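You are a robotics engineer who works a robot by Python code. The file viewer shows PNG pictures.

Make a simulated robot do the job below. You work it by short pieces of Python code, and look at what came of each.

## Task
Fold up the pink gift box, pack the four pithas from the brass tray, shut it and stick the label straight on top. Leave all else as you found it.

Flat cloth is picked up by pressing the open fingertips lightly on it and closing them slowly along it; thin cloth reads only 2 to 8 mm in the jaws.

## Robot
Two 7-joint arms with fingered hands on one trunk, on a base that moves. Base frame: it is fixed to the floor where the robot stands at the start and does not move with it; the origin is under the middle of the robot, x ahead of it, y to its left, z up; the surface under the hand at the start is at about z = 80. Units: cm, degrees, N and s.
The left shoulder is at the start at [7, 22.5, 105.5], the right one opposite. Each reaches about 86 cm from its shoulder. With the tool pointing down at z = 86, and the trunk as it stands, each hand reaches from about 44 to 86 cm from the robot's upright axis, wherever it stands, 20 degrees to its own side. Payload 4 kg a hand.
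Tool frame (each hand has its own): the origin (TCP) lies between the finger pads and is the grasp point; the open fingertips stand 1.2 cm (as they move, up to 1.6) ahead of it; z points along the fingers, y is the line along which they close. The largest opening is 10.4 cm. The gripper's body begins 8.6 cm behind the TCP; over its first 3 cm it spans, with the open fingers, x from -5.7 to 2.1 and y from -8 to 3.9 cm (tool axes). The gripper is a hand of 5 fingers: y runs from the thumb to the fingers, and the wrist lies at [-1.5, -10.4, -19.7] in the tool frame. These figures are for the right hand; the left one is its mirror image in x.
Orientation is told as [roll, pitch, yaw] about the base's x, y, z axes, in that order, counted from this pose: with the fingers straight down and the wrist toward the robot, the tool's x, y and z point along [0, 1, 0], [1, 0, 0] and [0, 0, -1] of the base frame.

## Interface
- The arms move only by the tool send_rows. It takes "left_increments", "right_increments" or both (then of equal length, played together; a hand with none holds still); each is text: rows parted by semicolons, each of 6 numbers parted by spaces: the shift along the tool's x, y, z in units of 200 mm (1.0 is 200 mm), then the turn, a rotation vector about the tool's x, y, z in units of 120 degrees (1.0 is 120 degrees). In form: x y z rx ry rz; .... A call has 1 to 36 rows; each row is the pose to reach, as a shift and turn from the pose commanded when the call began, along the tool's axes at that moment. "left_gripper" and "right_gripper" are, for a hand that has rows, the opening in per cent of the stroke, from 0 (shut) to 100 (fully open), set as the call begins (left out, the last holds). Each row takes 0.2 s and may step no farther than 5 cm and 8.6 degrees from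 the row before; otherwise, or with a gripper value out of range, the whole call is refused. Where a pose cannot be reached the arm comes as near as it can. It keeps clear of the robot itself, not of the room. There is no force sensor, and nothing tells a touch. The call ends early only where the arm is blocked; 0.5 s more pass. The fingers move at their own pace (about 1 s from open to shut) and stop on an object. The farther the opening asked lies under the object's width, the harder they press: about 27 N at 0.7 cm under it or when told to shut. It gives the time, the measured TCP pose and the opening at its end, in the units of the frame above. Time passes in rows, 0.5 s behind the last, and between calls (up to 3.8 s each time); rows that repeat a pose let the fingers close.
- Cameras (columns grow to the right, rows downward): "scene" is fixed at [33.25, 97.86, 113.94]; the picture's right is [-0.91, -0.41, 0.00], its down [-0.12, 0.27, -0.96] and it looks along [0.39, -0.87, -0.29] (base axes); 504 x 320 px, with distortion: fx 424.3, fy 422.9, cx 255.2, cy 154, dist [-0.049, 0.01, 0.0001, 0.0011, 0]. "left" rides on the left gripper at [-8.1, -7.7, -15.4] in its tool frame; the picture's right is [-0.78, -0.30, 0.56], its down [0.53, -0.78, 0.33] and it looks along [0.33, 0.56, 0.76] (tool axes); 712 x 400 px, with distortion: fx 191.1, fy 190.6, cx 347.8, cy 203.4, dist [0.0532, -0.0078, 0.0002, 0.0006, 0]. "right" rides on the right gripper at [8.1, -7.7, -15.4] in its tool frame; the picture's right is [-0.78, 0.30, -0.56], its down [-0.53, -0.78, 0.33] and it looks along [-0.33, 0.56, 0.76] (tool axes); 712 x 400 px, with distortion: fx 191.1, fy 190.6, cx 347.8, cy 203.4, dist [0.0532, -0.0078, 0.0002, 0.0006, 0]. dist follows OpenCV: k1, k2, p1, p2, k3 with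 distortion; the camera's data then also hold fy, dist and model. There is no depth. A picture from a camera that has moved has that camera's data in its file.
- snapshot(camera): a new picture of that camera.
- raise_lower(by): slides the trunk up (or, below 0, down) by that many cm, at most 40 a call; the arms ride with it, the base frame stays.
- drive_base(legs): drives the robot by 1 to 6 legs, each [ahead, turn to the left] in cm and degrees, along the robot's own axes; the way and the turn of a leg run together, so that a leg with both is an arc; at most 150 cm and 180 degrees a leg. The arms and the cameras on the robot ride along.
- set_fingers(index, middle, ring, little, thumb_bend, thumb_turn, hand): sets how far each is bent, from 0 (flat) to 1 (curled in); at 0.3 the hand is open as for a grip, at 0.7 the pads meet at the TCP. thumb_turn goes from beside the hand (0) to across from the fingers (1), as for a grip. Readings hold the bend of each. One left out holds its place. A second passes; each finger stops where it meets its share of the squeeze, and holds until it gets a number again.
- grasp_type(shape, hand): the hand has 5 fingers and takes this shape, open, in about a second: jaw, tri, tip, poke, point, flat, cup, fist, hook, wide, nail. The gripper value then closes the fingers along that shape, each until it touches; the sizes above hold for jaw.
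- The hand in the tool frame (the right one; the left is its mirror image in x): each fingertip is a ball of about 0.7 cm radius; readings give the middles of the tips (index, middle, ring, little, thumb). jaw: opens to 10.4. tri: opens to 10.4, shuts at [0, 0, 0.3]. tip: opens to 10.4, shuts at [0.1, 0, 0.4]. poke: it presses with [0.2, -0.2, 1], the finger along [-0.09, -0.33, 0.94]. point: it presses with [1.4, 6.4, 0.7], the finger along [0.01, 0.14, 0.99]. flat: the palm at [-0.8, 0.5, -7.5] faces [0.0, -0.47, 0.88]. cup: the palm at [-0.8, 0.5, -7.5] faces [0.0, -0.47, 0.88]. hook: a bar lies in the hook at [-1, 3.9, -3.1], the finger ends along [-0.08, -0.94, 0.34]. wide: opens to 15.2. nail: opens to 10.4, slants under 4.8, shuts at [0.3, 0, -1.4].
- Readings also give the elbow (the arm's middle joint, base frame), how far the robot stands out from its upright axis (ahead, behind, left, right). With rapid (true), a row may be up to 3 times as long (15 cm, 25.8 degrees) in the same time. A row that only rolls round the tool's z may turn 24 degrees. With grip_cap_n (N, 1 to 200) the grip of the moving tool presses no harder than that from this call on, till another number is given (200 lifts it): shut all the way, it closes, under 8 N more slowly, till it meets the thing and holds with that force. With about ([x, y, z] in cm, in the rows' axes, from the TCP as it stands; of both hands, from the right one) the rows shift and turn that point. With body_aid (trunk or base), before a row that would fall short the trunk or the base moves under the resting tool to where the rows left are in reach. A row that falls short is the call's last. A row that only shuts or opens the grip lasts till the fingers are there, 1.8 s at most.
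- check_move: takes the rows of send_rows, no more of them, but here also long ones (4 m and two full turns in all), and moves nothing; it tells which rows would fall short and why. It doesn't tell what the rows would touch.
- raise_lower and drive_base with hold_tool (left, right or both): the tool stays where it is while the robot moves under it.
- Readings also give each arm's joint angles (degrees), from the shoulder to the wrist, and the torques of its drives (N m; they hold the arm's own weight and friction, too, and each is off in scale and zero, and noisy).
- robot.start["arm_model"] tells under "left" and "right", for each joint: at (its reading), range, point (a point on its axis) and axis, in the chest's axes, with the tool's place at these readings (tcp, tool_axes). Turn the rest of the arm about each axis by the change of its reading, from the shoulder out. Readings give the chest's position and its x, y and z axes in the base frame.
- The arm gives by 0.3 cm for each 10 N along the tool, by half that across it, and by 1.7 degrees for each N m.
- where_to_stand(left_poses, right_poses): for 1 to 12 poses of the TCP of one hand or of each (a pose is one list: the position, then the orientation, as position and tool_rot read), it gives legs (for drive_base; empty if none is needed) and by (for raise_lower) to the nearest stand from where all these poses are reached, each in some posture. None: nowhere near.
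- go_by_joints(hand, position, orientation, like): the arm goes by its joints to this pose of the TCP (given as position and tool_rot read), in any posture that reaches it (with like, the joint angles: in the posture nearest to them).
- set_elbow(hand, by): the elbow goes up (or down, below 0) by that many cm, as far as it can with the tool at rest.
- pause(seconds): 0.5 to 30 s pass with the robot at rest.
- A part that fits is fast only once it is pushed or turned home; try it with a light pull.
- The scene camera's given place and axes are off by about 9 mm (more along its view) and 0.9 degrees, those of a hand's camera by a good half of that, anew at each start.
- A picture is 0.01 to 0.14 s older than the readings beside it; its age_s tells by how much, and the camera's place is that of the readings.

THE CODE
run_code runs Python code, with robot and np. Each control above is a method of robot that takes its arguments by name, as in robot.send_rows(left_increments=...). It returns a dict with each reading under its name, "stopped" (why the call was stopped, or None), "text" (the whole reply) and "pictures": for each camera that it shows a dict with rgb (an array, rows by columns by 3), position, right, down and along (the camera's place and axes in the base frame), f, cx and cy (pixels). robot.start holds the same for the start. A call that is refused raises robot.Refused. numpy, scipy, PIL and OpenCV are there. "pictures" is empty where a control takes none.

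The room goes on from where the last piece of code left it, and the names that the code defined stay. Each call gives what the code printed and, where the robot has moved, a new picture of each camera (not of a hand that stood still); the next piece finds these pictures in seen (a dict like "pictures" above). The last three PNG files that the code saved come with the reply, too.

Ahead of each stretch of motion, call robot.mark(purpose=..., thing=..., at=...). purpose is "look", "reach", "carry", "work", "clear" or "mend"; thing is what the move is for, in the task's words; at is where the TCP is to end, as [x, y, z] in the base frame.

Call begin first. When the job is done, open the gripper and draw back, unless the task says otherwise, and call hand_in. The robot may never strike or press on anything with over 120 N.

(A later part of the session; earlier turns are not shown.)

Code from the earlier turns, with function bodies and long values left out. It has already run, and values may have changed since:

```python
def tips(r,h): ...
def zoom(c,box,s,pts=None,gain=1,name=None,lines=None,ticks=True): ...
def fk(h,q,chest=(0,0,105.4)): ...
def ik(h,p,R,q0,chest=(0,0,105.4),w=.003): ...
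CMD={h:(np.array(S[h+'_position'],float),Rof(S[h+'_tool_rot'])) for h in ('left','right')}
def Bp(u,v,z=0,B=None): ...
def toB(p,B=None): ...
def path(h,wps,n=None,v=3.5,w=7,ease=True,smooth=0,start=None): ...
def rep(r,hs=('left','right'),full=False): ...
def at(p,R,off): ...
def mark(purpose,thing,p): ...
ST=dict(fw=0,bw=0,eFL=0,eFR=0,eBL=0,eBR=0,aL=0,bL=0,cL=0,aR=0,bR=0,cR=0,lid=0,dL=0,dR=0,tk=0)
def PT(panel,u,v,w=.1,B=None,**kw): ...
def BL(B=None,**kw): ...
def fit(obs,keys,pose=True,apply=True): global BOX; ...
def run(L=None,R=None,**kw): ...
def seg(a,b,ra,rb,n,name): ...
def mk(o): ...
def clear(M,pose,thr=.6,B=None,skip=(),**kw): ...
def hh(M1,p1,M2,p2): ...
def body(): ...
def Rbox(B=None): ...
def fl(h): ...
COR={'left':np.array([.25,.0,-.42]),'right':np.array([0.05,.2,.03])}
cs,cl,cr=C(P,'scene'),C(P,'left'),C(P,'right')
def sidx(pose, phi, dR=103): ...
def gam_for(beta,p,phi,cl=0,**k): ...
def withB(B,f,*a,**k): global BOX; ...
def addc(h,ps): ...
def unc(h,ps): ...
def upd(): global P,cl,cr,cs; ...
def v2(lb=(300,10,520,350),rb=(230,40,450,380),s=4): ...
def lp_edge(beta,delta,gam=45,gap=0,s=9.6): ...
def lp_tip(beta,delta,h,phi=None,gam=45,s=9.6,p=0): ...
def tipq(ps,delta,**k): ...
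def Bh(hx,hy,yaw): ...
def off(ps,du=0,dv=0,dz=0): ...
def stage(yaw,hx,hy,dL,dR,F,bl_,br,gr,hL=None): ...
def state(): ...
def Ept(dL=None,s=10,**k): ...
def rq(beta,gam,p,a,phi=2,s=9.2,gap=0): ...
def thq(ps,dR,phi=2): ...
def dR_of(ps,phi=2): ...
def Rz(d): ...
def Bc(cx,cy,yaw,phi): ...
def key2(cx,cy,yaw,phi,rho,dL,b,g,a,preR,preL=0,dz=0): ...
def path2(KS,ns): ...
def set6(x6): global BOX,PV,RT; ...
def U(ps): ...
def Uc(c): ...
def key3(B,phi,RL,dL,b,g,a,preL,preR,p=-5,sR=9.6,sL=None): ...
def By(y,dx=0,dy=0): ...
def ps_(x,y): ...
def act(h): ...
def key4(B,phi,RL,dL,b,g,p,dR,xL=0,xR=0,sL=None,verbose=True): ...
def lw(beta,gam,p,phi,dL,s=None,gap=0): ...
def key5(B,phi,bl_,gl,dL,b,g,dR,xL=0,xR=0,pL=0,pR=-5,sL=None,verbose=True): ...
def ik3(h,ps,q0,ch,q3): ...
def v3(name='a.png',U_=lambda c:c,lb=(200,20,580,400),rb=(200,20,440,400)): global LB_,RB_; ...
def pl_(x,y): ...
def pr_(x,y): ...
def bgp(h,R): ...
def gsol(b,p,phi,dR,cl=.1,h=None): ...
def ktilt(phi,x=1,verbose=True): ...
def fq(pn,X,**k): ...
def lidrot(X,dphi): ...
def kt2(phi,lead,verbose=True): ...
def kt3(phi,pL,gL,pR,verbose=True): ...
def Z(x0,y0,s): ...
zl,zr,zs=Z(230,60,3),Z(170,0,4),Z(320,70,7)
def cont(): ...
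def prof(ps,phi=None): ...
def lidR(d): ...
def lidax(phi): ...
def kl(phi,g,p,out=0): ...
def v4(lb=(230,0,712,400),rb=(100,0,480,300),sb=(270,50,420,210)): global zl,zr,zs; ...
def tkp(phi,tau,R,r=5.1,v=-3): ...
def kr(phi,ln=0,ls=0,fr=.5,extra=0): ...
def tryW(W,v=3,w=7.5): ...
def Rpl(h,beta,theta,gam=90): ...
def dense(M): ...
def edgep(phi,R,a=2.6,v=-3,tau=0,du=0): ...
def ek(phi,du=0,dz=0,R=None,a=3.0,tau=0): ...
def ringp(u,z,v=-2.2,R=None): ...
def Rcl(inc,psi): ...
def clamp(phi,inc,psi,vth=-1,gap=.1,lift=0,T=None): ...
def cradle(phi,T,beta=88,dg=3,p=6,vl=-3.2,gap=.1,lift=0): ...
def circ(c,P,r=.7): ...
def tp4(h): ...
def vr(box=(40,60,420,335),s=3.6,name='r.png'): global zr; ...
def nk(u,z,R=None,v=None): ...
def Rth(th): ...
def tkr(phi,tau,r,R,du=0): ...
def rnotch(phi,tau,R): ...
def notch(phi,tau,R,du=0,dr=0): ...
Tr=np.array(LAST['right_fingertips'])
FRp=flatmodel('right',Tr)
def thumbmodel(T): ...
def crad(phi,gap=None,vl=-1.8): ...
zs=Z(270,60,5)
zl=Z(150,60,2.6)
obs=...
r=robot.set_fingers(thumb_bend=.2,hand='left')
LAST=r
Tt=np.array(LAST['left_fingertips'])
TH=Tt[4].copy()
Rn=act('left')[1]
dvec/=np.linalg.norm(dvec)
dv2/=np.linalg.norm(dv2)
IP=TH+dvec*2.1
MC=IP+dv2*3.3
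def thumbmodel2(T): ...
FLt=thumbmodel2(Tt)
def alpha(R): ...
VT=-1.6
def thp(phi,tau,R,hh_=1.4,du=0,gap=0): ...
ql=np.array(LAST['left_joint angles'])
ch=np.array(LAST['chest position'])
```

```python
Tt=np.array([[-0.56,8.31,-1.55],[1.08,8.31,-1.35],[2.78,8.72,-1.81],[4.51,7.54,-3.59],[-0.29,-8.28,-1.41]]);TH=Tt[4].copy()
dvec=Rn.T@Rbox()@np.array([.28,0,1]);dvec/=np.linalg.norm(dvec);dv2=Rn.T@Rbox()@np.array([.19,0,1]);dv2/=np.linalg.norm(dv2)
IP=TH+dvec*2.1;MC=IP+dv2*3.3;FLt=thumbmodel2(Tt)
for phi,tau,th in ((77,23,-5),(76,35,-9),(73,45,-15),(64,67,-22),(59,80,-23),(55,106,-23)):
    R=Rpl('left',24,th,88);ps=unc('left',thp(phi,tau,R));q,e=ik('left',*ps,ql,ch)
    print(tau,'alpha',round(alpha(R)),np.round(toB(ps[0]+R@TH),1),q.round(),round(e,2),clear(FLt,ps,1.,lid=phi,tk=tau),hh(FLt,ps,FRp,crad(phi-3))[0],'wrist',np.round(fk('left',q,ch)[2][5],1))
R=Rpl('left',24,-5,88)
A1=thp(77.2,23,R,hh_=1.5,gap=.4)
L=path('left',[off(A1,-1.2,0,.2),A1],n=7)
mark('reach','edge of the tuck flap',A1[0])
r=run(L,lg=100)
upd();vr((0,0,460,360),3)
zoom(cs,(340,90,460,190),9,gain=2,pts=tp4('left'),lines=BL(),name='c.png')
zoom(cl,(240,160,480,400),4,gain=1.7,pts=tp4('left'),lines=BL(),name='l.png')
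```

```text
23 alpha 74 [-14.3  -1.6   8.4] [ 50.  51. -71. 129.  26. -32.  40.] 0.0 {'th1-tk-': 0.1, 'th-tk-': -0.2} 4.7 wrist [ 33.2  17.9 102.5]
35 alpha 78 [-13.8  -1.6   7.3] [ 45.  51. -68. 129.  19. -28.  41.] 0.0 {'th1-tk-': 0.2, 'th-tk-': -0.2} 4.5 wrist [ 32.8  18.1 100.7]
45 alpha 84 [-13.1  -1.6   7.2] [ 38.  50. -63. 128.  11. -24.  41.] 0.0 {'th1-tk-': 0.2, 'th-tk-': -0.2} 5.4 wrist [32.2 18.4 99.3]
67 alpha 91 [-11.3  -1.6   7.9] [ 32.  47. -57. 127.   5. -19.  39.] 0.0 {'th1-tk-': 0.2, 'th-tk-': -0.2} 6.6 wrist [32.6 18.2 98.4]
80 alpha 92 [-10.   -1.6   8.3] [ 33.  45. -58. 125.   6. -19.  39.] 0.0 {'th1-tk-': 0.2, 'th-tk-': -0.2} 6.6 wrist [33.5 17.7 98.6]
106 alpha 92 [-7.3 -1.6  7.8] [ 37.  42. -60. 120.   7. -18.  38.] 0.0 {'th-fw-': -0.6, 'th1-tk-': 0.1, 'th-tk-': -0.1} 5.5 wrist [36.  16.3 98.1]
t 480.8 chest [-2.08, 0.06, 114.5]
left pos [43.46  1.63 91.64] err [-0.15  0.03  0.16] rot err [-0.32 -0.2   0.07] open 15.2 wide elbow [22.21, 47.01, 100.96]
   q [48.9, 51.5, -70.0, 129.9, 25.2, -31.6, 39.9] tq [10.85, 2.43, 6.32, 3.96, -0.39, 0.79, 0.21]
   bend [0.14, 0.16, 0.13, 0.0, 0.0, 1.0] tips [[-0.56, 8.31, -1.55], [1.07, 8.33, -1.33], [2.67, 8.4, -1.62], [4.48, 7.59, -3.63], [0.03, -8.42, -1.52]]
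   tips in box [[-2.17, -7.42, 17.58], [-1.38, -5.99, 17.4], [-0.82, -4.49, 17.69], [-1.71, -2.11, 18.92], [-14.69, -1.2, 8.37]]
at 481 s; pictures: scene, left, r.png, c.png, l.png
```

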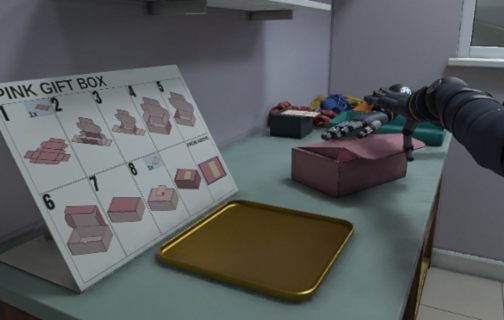

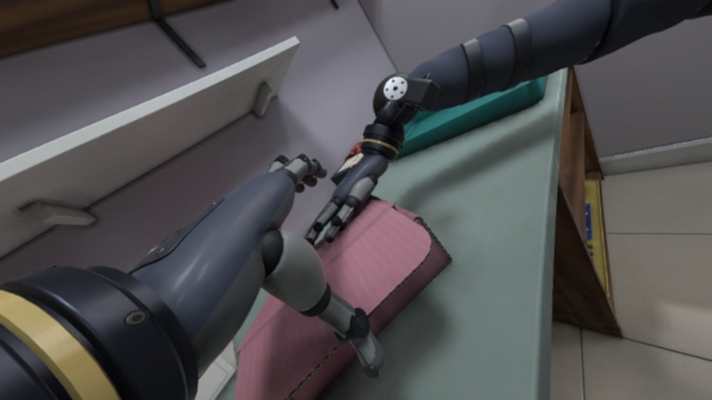

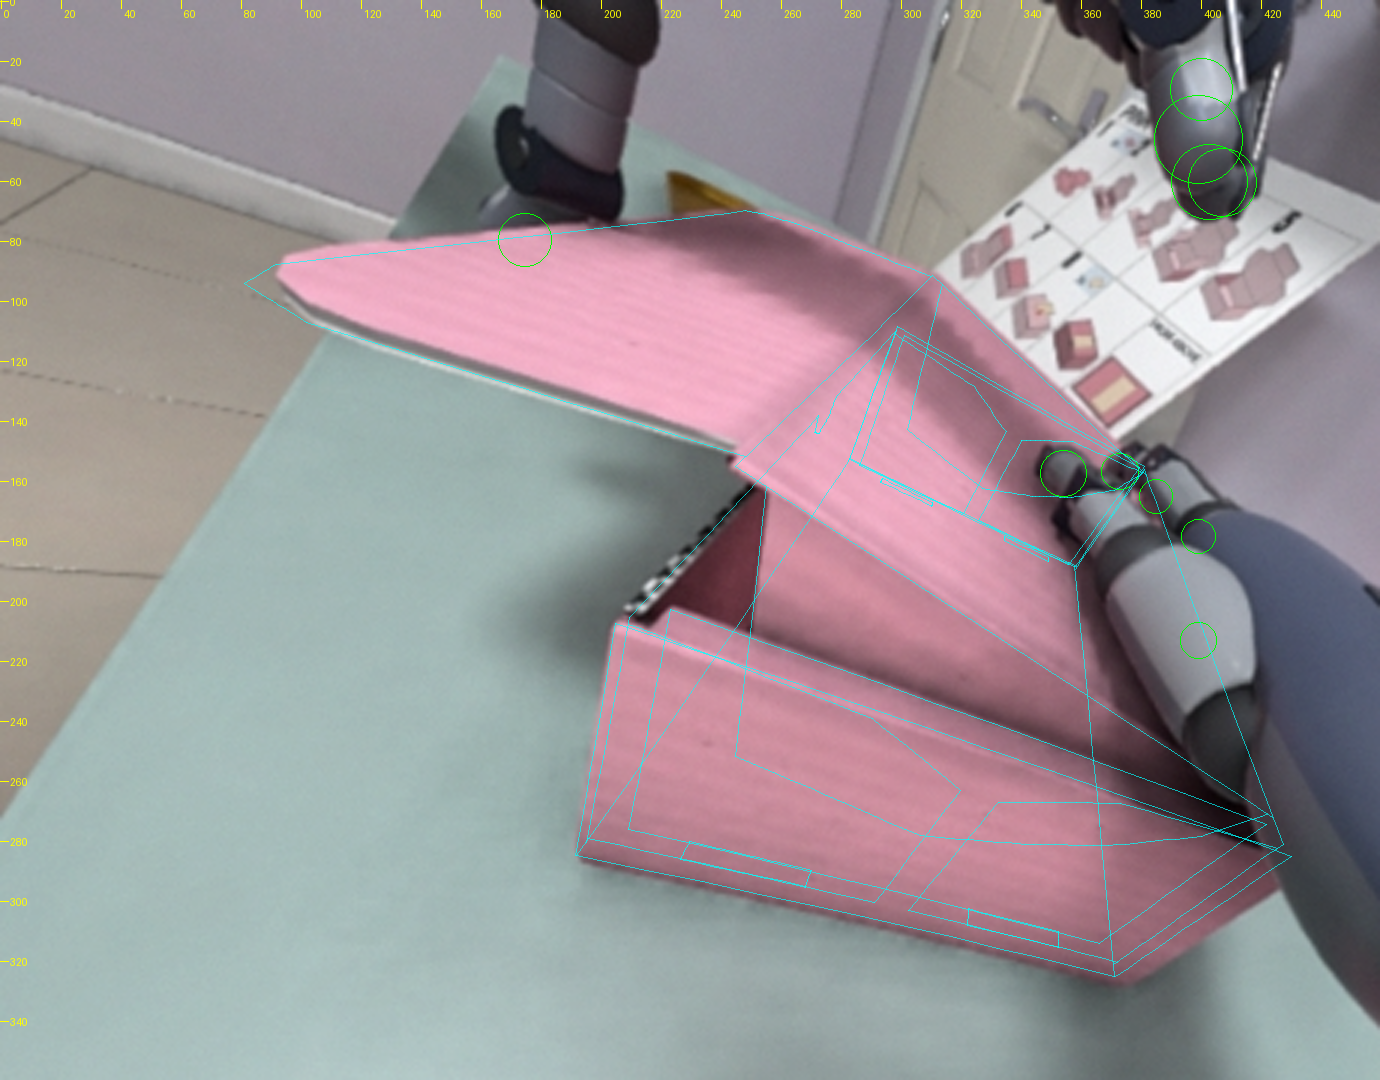

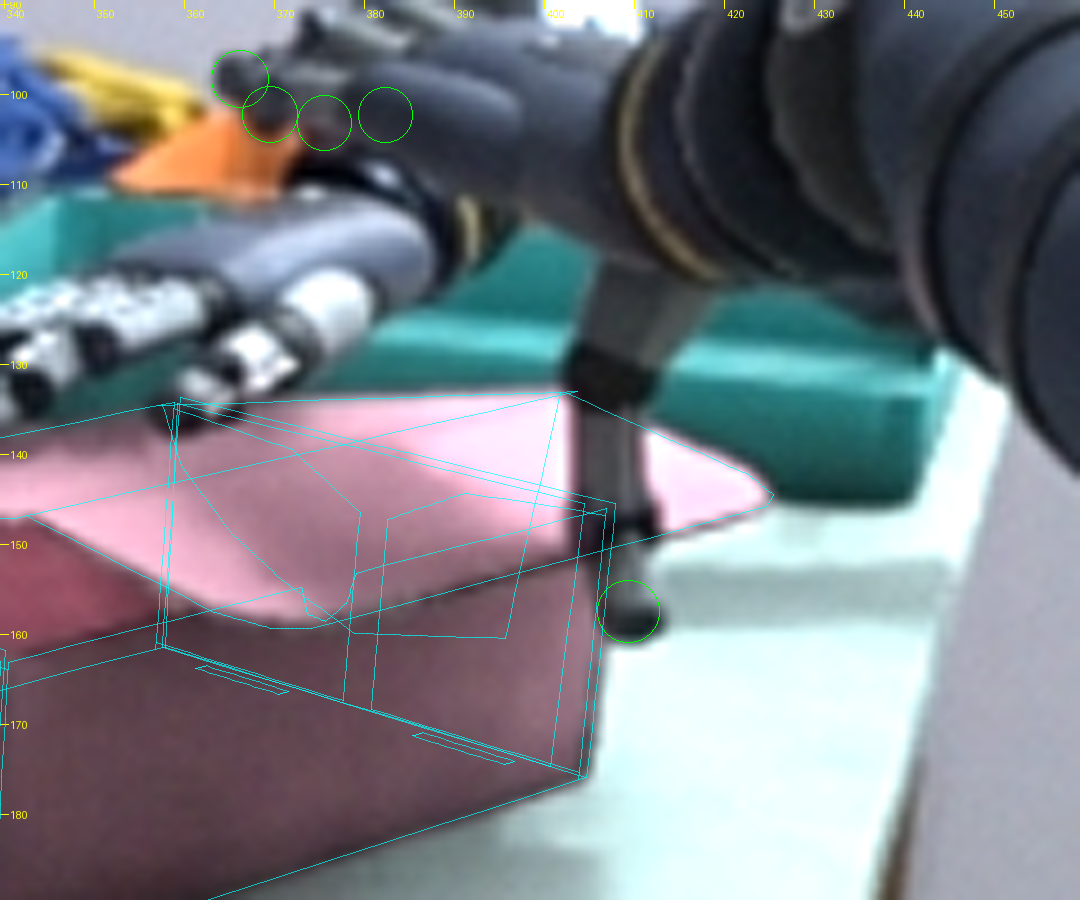

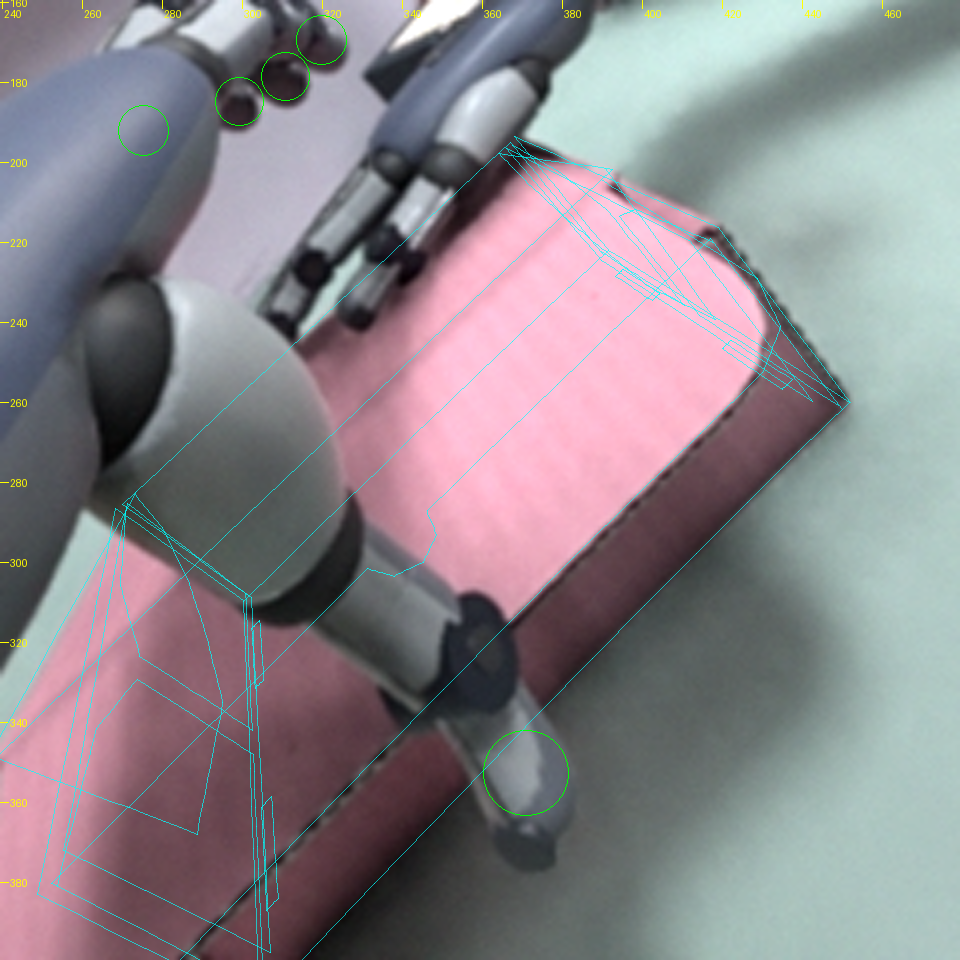

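```python
Tt=np.array(LAST['left_fingertips']);TH=Tt[4].copy();Rn=act('left')[1]
dvec=Rn.T@Rbox()@np.array([.40,0,1]);dvec/=np.linalg.norm(dvec);dv2=Rn.T@Rbox()@np.array([.1,0,1]);dv2/=np.linalg.norm(dv2)
IP=TH+dvec*2.1;MC=IP+dv2*3.3;FLt=thumbmodel2(Tt);COR['left']=np.array([.17,-.02,-.16])
KS=[]
for phi,tau,th,du,pr in ((77.2,25,-8,0,77),(76.5,34,-15,.15,75.5),(74.5,43,-21,.3,72.5),(71,52,-26,.4,68)):
    R=Rpl('left',24,th,88);w=thp(phi,tau,R,hh_=1.6,du=du);ps=unc('left',w);KS.append((w,crad(pr)))
    print(tau,'alpha',round(alpha(R)),np.round(toB(ps[0]+R@TH),1),ik('left',*ps,np.array(LAST['left_joint angles']),ch)[0].round())
L,Rr=path2(KS,[1.5,2.2,2,2])
mark('work','tuck flap of the gift box',L[-1][0])
r=run(L,Rr)
upd();vr((40,0,460,360),3.2)
zoom(cs,(280,90,460,210),6,gain=1.8,pts=tp4('left'),lines=BL(lid=71,tk=52),name='c.png');zs=Z(280,90,6)
```

```text
25 alpha 71 [-14.4  -1.6   8. ] [ 46.  51. -68. 130.  20. -30.  41.]
34 alpha 78 [-13.8  -1.6   7.1] [ 36.  50. -62. 129.  10. -25.  41.]
43 alpha 84 [-13.   -1.6   6.7] [ 28.  48. -56. 128.   4. -19.  38.]
52 alpha 89 [-12.2  -1.6   6.9] [ 22.  45. -51. 127.   2. -15.  34.]
t 483.1 chest [-2.08, 0.06, 114.49]
left pos [43.74  0.95 92.39] err [-0.45  0.12  0.1 ] rot err [0.56 0.1  0.47] open 15.2 wide elbow [15.89, 45.6, 93.1]
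   q [23.5, 46.9, -53.3, 128.1, -4.5, -15.7, 41.7] tq [9.02, 2.24, 6.16, 5.14, -0.5, 0.57, 0.06]
   bend [0.14, 0.16, 0.13, 0.0, 0.0, 1.0] tips [[-0.56, 8.31, -1.55], [1.07, 8.33, -1.33], [2.67, 8.4, -1.62], [4.47, 7.77, -3.54], [-0.19, -8.42, -1.65]]
   tips in box [[-3.94, -7.94, 19.78], [-3.15, -6.5, 19.91], [-2.73, -5.0, 20.39], [-3.86, -2.73, 21.34], [-12.71, -1.82, 6.92]]
right pos [51.36 -4.32 84.27] err [ 0.27 -0.24  0.2 ] rot err [ 0.39 -0.01 -0.72] open 3.73 fingers elbow [19.92, -35.26, 88.1]
   q [26.4, 24.5, -26.1, 96.8, 74.4, -60.4, -21.0] tq [11.23, 1.73, 1.82, 6.0, 1.44, 0.31, -0.24]
   bend [0.01, 0.0, 0.0, 0.3, 0.32, 0.04] tips [[1.24, 9.56, -2.5], [-1.05, 10.62, -1.86], [-3.29, 9.84, -2.3], [-4.73, 5.55, -1.89], [3.93, 5.4, -4.2]]
   tips in box [[3.79, 1.84, 10.52], [5.97, 2.91, 9.59], [8.03, 1.86, 8.91], [8.39, -1.95, 6.45], [0.89, -2.44, 11.34]]
at 483 s; pictures: scene, right, left, r.png, c.png
```

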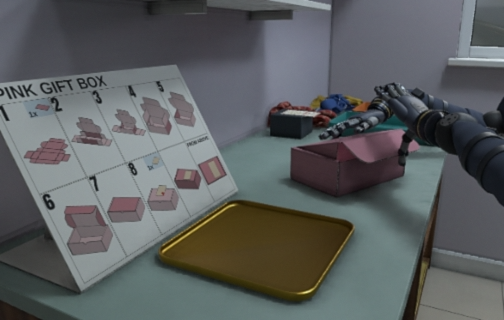

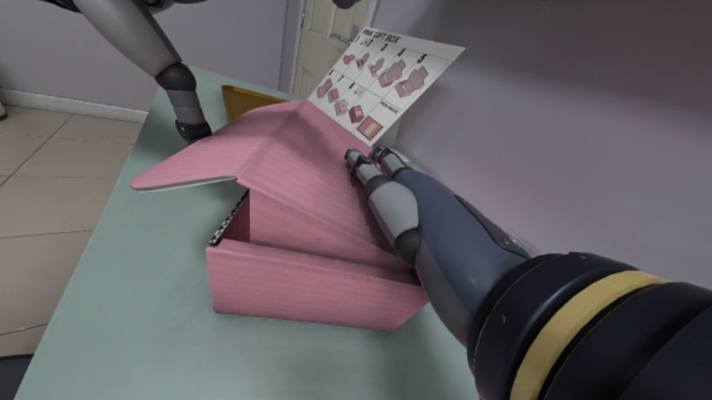

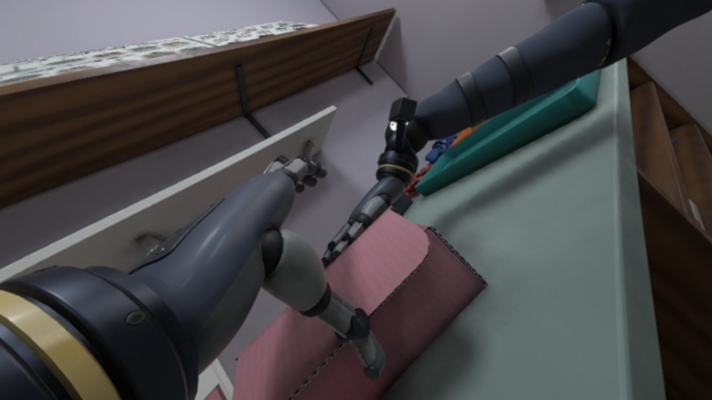

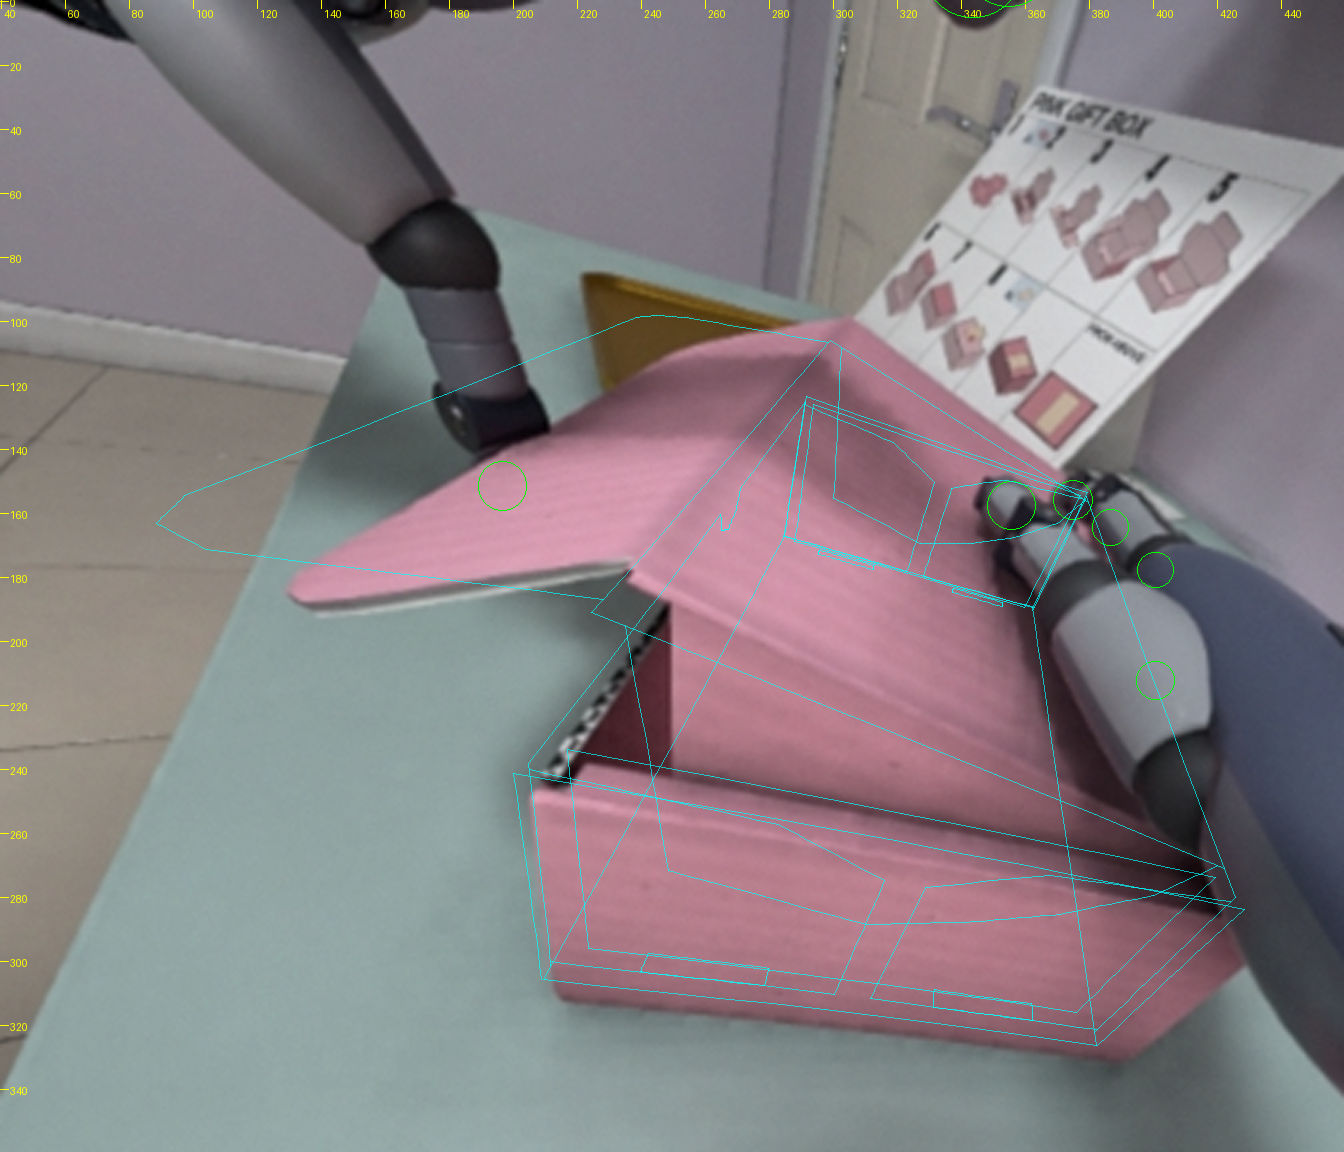

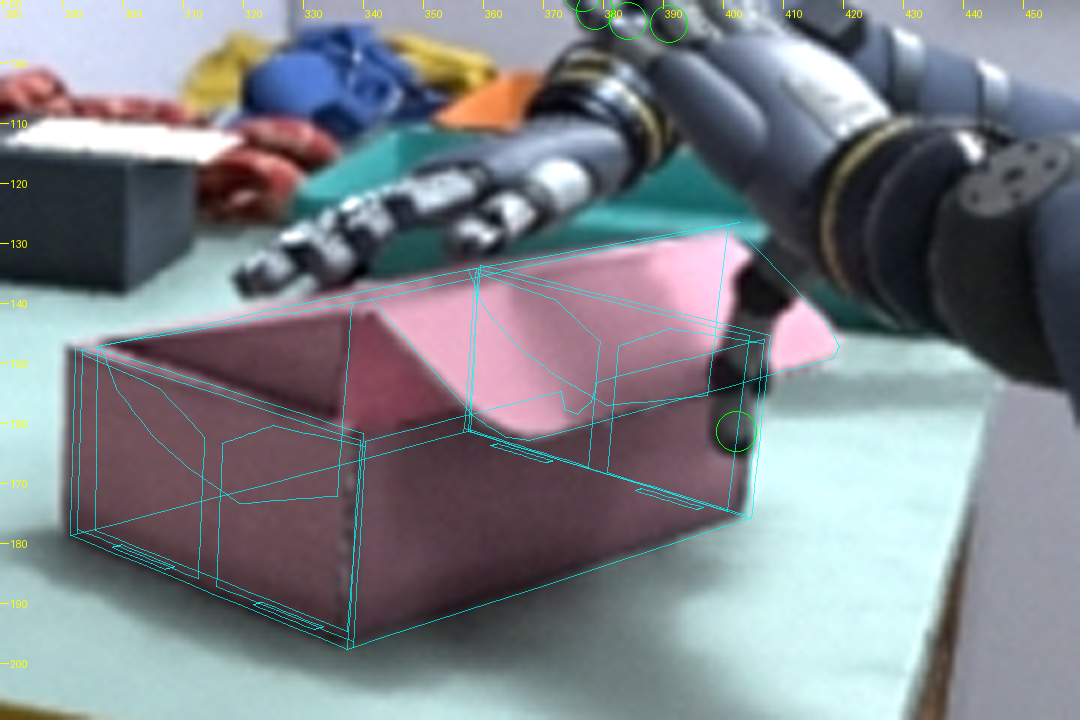

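```python
ST.update(lid=72,tk=50)
obs=[(cr,'lid',(28.85,-10.6),zr(628,578)),(cr,'tk',((35.6,-8,-.05),(35.6,8,-.05)),zr(420,503)),(cr,'tk',((35.6,-8,-.05),(35.6,8,-.05)),zr(620,388)),(cr,'tk',((29,-10.15,.1),(34,-10.07,.1)),zr(380,607)),(cr,'tk',((29,-10.15,.1),(34,-10.07,.1)),zr(560,577)),
(cr,'owR',(-7.28,-19.17,0),zr(530,797)),(cr,'base',(-7.3,-11.7,0),zr(557,1000)),(cr,'base',(7.3,-11.7,0),zr(1122,1063)),(cr,'lid',(28.85,10.6),zr(853,316)),
(cs,'lid',(28.85,10.6),zs(355,310)),(cs,'base',(-7.3,11.7,0),zs(343,645)),(cs,'base',(7.3,11.7,0),zs(62,535)),(cs,'base',(-7.3,-11.7,0),zs(746,512))]
fit(obs,['lid','tk']);e=toB(PT('tk',35.6,0,0));print('edge',e);state_t=np.round(toB(tips(LAST,'left'))[4],2);print('thumb',state_t,'cmd',toB(CMD['left'][0]+CMD['left'][1]@TH))
print('R',np.round(toB(tips(LAST,'right')),2).tolist(),'cmd',np.round(toB(CMD['right'][0]+Tr@CMD['right'][1].T),2).tolist())
R=CMD['left'][1];w=thp(ST['lid'],ST['tk'],R,hh_=1.6);print('model thumb',toB(w[0]+R@TH))
vr((40,0,460,360),3.2)
```

```text
box [ 52.45   1.42  79.92 -28.89] {'lid': 72.6, 'tk': 45.7} res [1.0, 0.3, 0.2, 0.8, 0.3, 0.5, 1.0, 2.6, 1.3, 1.0, 0.4, 0.7, 0.7]
edge [-12.23   0.     8.59]
thumb [-13.17  -1.54   6.92] cmd [-12.48  -1.25   6.71]
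R [[3.33, 2.12, 10.52], [5.51, 3.19, 9.59], [7.57, 2.14, 8.91], [7.93, -1.67, 6.45], [0.43, -2.16, 11.34]] cmd [[2.86, 2.25, 10.28], [5.03, 3.34, 9.35], [7.11, 2.31, 8.68], [7.48, -1.43, 6.28], [0.11, -2.12, 11.14]]
model thumb [-12.83  -1.53   6.8 ]
at 483 s; pictures: r.png
```

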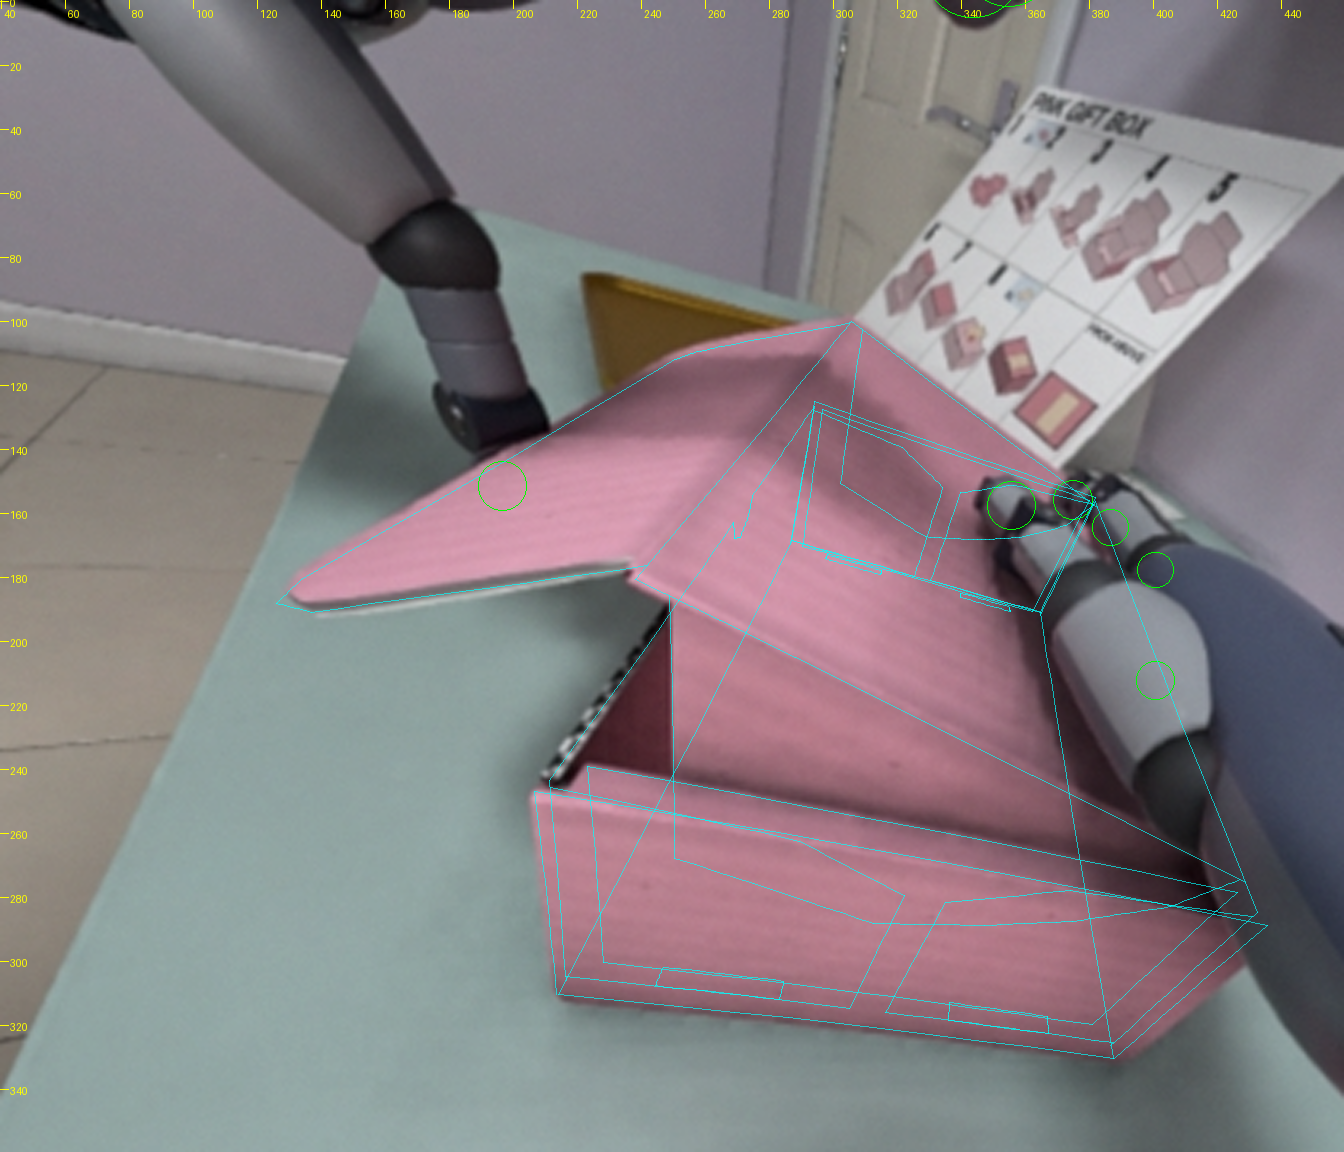

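```python
KS=[]
for phi,tau,th,du,pr in ((68,57,-27,.45,64),(63,69,-28,.5,59),(58.5,82,-28,.5,55)):
    R=Rpl('left',24,th,88);w=thp(phi,tau,R,hh_=1.7,du=du);ps=unc('left',w);KS.append((w,crad(pr,gap=-.5,vl=-1.5)))
    print(tau,'alpha',round(alpha(R)),np.round(toB(w[0]+R@TH),1),np.round(toB(KS[-1][1][0]+Tr@KS[-1][1][1].T),1).tolist())
L,Rr=path2(KS,[2.7,2.7,2.7])
mark('work','tuck flap of the gift box',L[-1][0])
r=run(L,Rr)
upd();vr((40,0,460,360),3.2)
zoom(cs,(280,90,460,210),6,gain=1.8,pts=tp4('left'),lines=BL(lid=58.5,tk=82),name='c.png');zs=Z(280,90,6)
```

```text
57 alpha 90 [-11.6  -1.5   7.1] [[3.2, 2.3, 10.7], [5.3, 3.4, 9.6], [7.3, 2.3, 8.8], [7.5, -1.4, 6.3], [0.5, -2.0, 11.8]]
69 alpha 91 [-10.5  -1.5   7.5] [[3.6, 2.4, 10.9], [5.6, 3.4, 9.6], [7.6, 2.4, 8.6], [7.5, -1.4, 6.2], [1.0, -1.9, 12.2]]
82 alpha 91 [-9.2 -1.5  7.8] [[4.0, 2.4, 11.0], [5.9, 3.4, 9.5], [7.8, 2.4, 8.4], [7.5, -1.4, 6.0], [1.5, -1.9, 12.5]]
t 485.4 chest [-2.09, 0.04, 114.5]
left pos [46.24 -0.99 93.45] err [-0.51 -0.09 -0.12] rot err [0.19 0.07 0.14] open 15.2 wide elbow [17.72, 43.7, 92.59]
   q [28.2, 42.6, -54.8, 123.7, -3.4, -15.1, 41.0] tq [10.3, 1.5, 5.76, 4.83, -0.39, 0.69, 0.17]
   bend [0.14, 0.16, 0.13, 0.0, 0.0, 1.0] tips [[-0.56, 8.31, -1.55], [1.07, 8.33, -1.33], [2.67, 8.4, -1.62], [4.47, 7.77, -3.54], [-0.07, -8.39, -1.48]]
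   tips in box [[-1.57, -8.13, 20.97], [-0.78, -6.7, 21.12], [-0.38, -5.2, 21.6], [-1.52, -2.92, 22.51], [-9.62, -1.96, 7.69]]
right pos [50.97 -4.12 85.7 ] err [ 0.2  -0.39  0.3 ] rot err [ 0.14 -0.37 -0.59] open 3.73 fingers elbow [21.11, -34.77, 88.53]
   q [28.5, 23.1, -24.4, 92.2, 81.1, -65.1, -13.8] tq [10.21, 0.66, 0.97, 4.62, 1.35, -0.61, -0.18]
   bend [0.01, 0.0, 0.0, 0.33, 0.32, 0.04] tips [[1.24, 9.56, -2.5], [-1.05, 10.62, -1.86], [-3.29, 9.84, -2.3], [-4.59, 5.36, -1.64], [3.93, 5.4, -4.2]]
   tips in box [[4.45, 2.12, 11.33], [6.37, 3.14, 9.89], [8.19, 2.04, 8.75], [7.59, -1.84, 6.15], [1.75, -2.1, 12.86]]
at 485 s; pictures: scene, right, left, r.png, c.png
```

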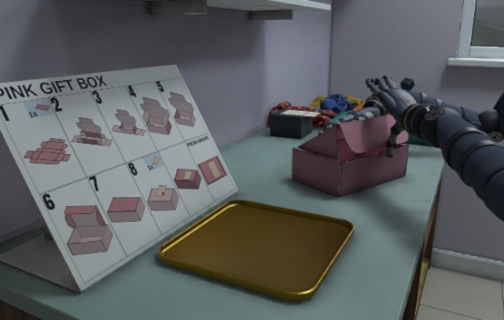

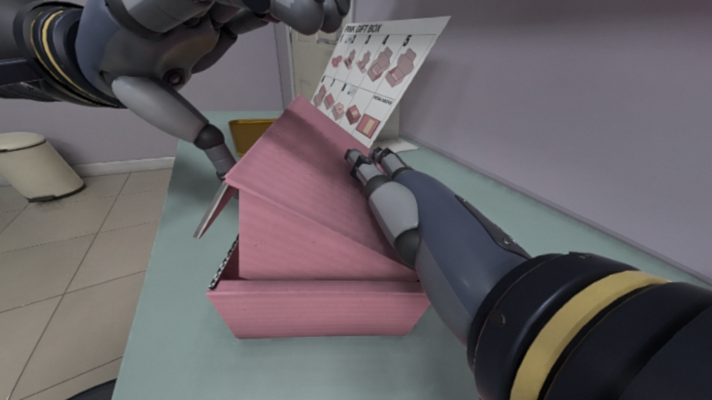

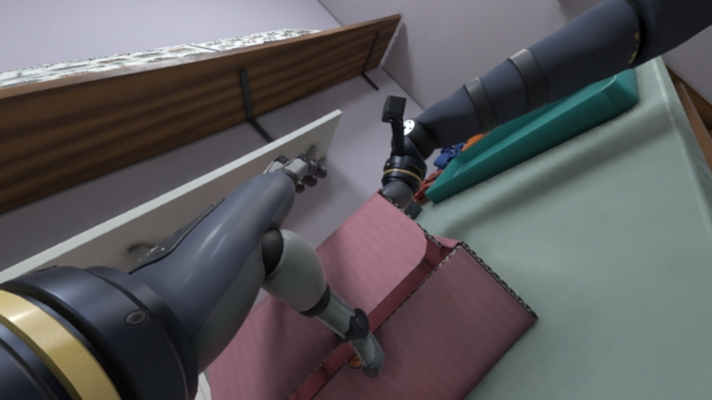

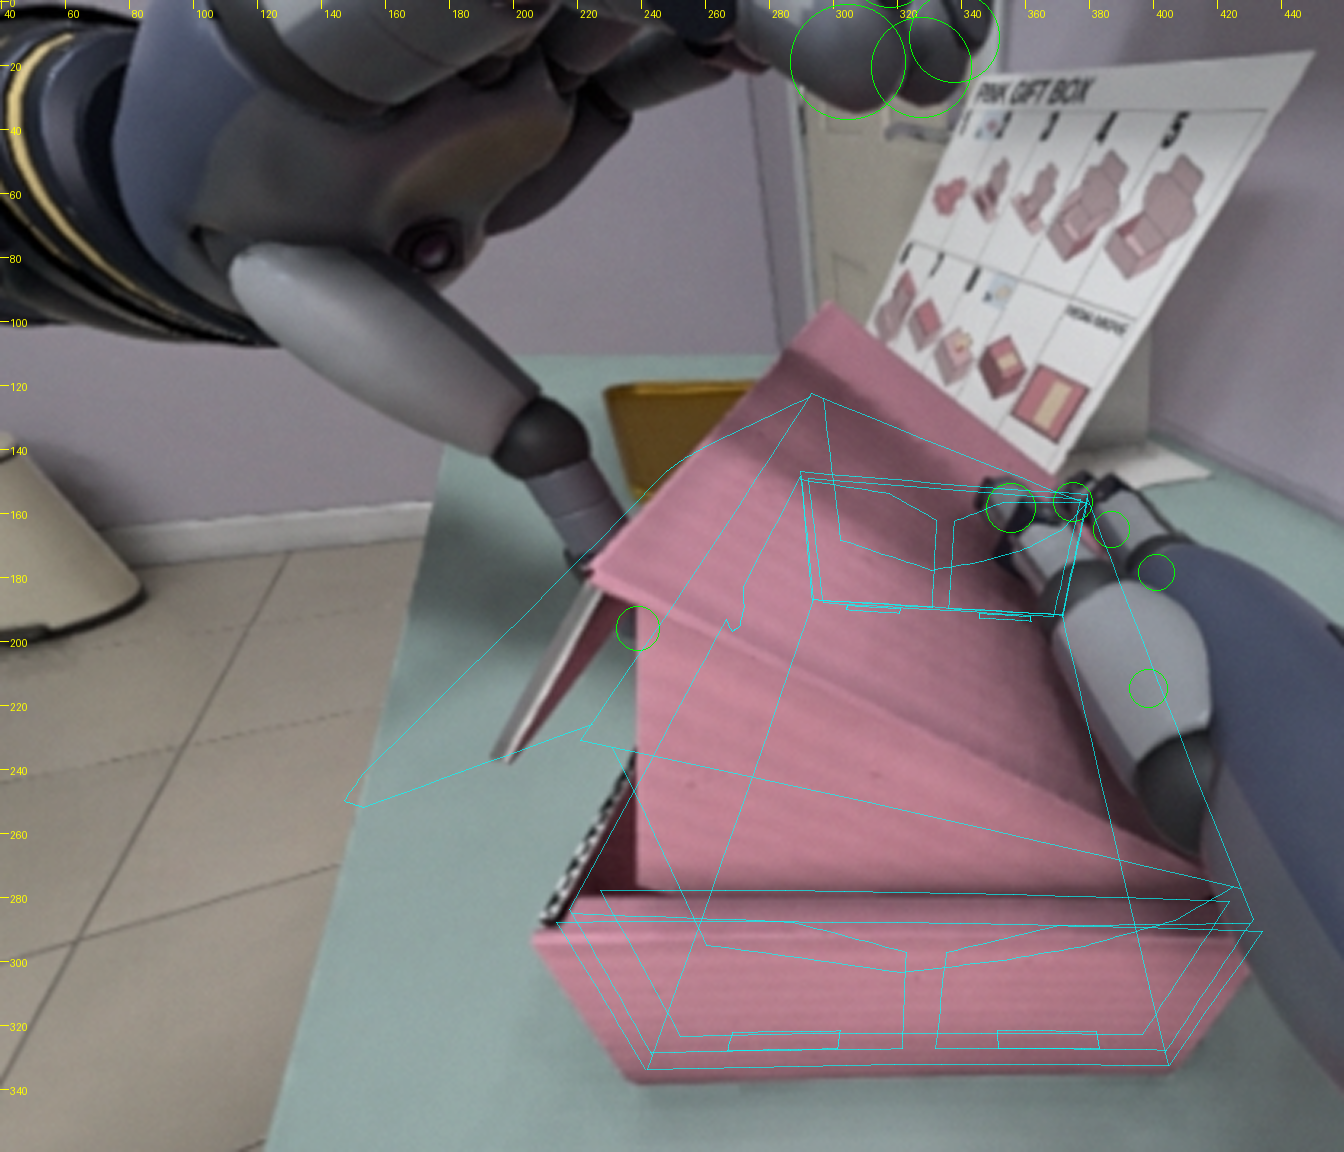

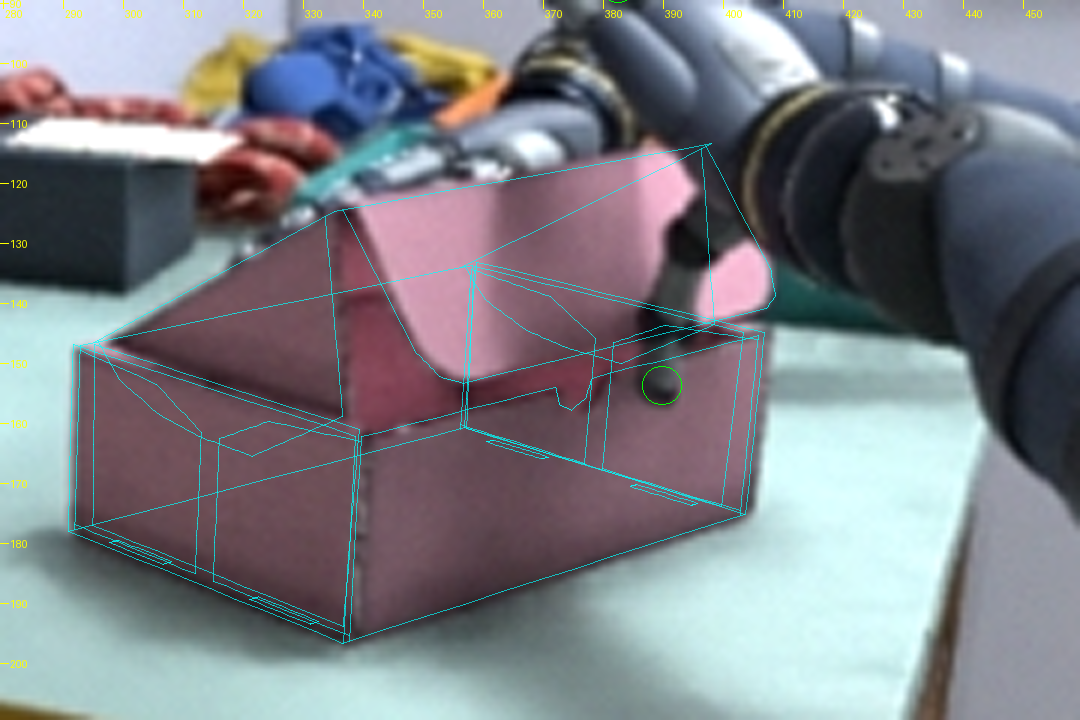

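```python
ST.update(lid=58,tk=82)
obs=[(cr,'lid',(28.85,-10.6),zr(589,574)),(cr,'tk',(35.0,-9.7,.05),zr(500,762)),(cr,'tk',((29,-10.15,.05),(34,-10.07,.05)),zr(560,655)),(cr,'dR',(25.87,-17.1),zr(637,885)),
(cr,'owR',(-7.28,-19.17,0),zr(531,940)),(cr,'base',(-7.3,-11.7,0),zr(632,1085)),(cr,'base',(7.3,-11.7,0),zr(1175,1074)),(cr,'lid',(28.85,10.6),zr(829,302)),
(cs,'lid',(28.85,10.6),zs(345,205)),(cs,'base',(-7.3,11.7,0),zs(354,645)),(cs,'base',(7.3,11.7,0),zs(73,532)),(cs,'base',(-7.3,-11.7,0),zs(757,513)),(cs,'tk',((35.6,-8,0),(35.6,8,0)),zs(560,357)),
(cl,'base',(-7.3,-11.7,0),(538,318)),(cl,'owR',(-7.28,-19.17,0),(461,241)),(cl,'lid',(28.85,-10.6),(378,192))]
fit(obs,['lid','tk']);e=toB(PT('tk',35.6,0,0));print('edge',e);print('thumb',np.round(toB(tips(LAST,'left'))[4],2),'cmd',toB(CMD['left'][0]+CMD['left'][1]@TH))
print('R',np.round(toB(tips(LAST,'right')),2).tolist(),'cmd',np.round(toB(CMD['right'][0]+Tr@CMD['right'][1].T),2).tolist())
vr((100,40,460,360),3.4)
zoom(cl,(260,170,560,400),4,gain=1.7,pts=tp4('left'),lines=BL(),name='l.png')
for phi in (55,57,59,61,63,65,68,72):
    print(phi,[(tau,np.round(toB(PT('tk',35.7,0,-.05,lid=phi,tk=tau))[[0,2]],2).tolist()) for tau in (95,100,104,108)],np.round(toB(PT('lid',28.8,0,0,lid=phi))[[0,2]],2))
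print(toB(PT('fw',-14.72,5,.15)),toB(PT('fw',-14.72,5,-.05)))
```

```text
box [ 52.05   1.5   79.92 -28.33] {'lid': 56.8, 'tk': 88.7} res [2.7, 2.3, 0.0, 5.2, 1.1, 0.5, 4.4, 1.2, 0.8, 0.9, 0.9, 0.7, 1.1, 6.3, 4.1, 7.0]
edge [-8.47  0.    9.7 ]
thumb [-9.25 -1.75  7.69] cmd [-8.82 -1.32  7.8 ]
R [[4.86, 2.2, 11.33], [6.79, 3.19, 9.89], [8.6, 2.07, 8.75], [7.96, -1.8, 6.15], [2.12, -2.0, 12.86]] cmd [[4.45, 2.5, 10.98], [6.36, 3.51, 9.53], [8.18, 2.41, 8.39], [7.83, -1.36, 6.02], [1.85, -1.77, 12.55]]
55 [(95, [-7.87, 9.71]), (100, [-7.35, 9.42]), (104, [-6.91, 9.23]), (108, [-6.45, 9.06])] [-4.25 15.7 ]
57 [(95, [-7.94, 9.18]), (100, [-7.4, 8.91]), (104, [-6.95, 8.73]), (108, [-6.5, 8.58])] [-4.53 15.3 ]
59 [(95, [-7.99, 8.65]), (100, [-7.44, 8.4]), (104, [-6.99, 8.24]), (108, [-6.52, 8.1])] [-4.79 14.88]
61 [(95, [-8.01, 8.12]), (100, [-7.46, 7.89]), (104, [-7.0, 7.74]), (108, [-6.53, 7.62])] [-5.04 14.46]
63 [(95, [-8.02, 7.59]), (100, [-7.46, 7.38]), (104, [-7.0, 7.24]), (108, [-6.53, 7.14])] [-5.27 14.03]
65 [(95, [-8.01, 7.06]), (100, [-7.44, 6.86]), (104, [-6.98, 6.75]), (108, [-6.5, 6.66])] [-5.49 13.59]
68 [(95, [-7.96, 6.26]), (100, [-7.38, 6.1]), (104, [-6.91, 6.0]), (108, [-6.43, 5.95])] [-5.79 12.91]
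72 [(95, [-7.83, 5.2]), (100, [-7.24, 5.08]), (104, [-6.77, 5.02]), (108, [-6.29, 5.0])] [-6.12 11.99]
[-7.18  5.    7.57] [-7.38  5.    7.57]
at 485 s; pictures: r.png, l.png
```

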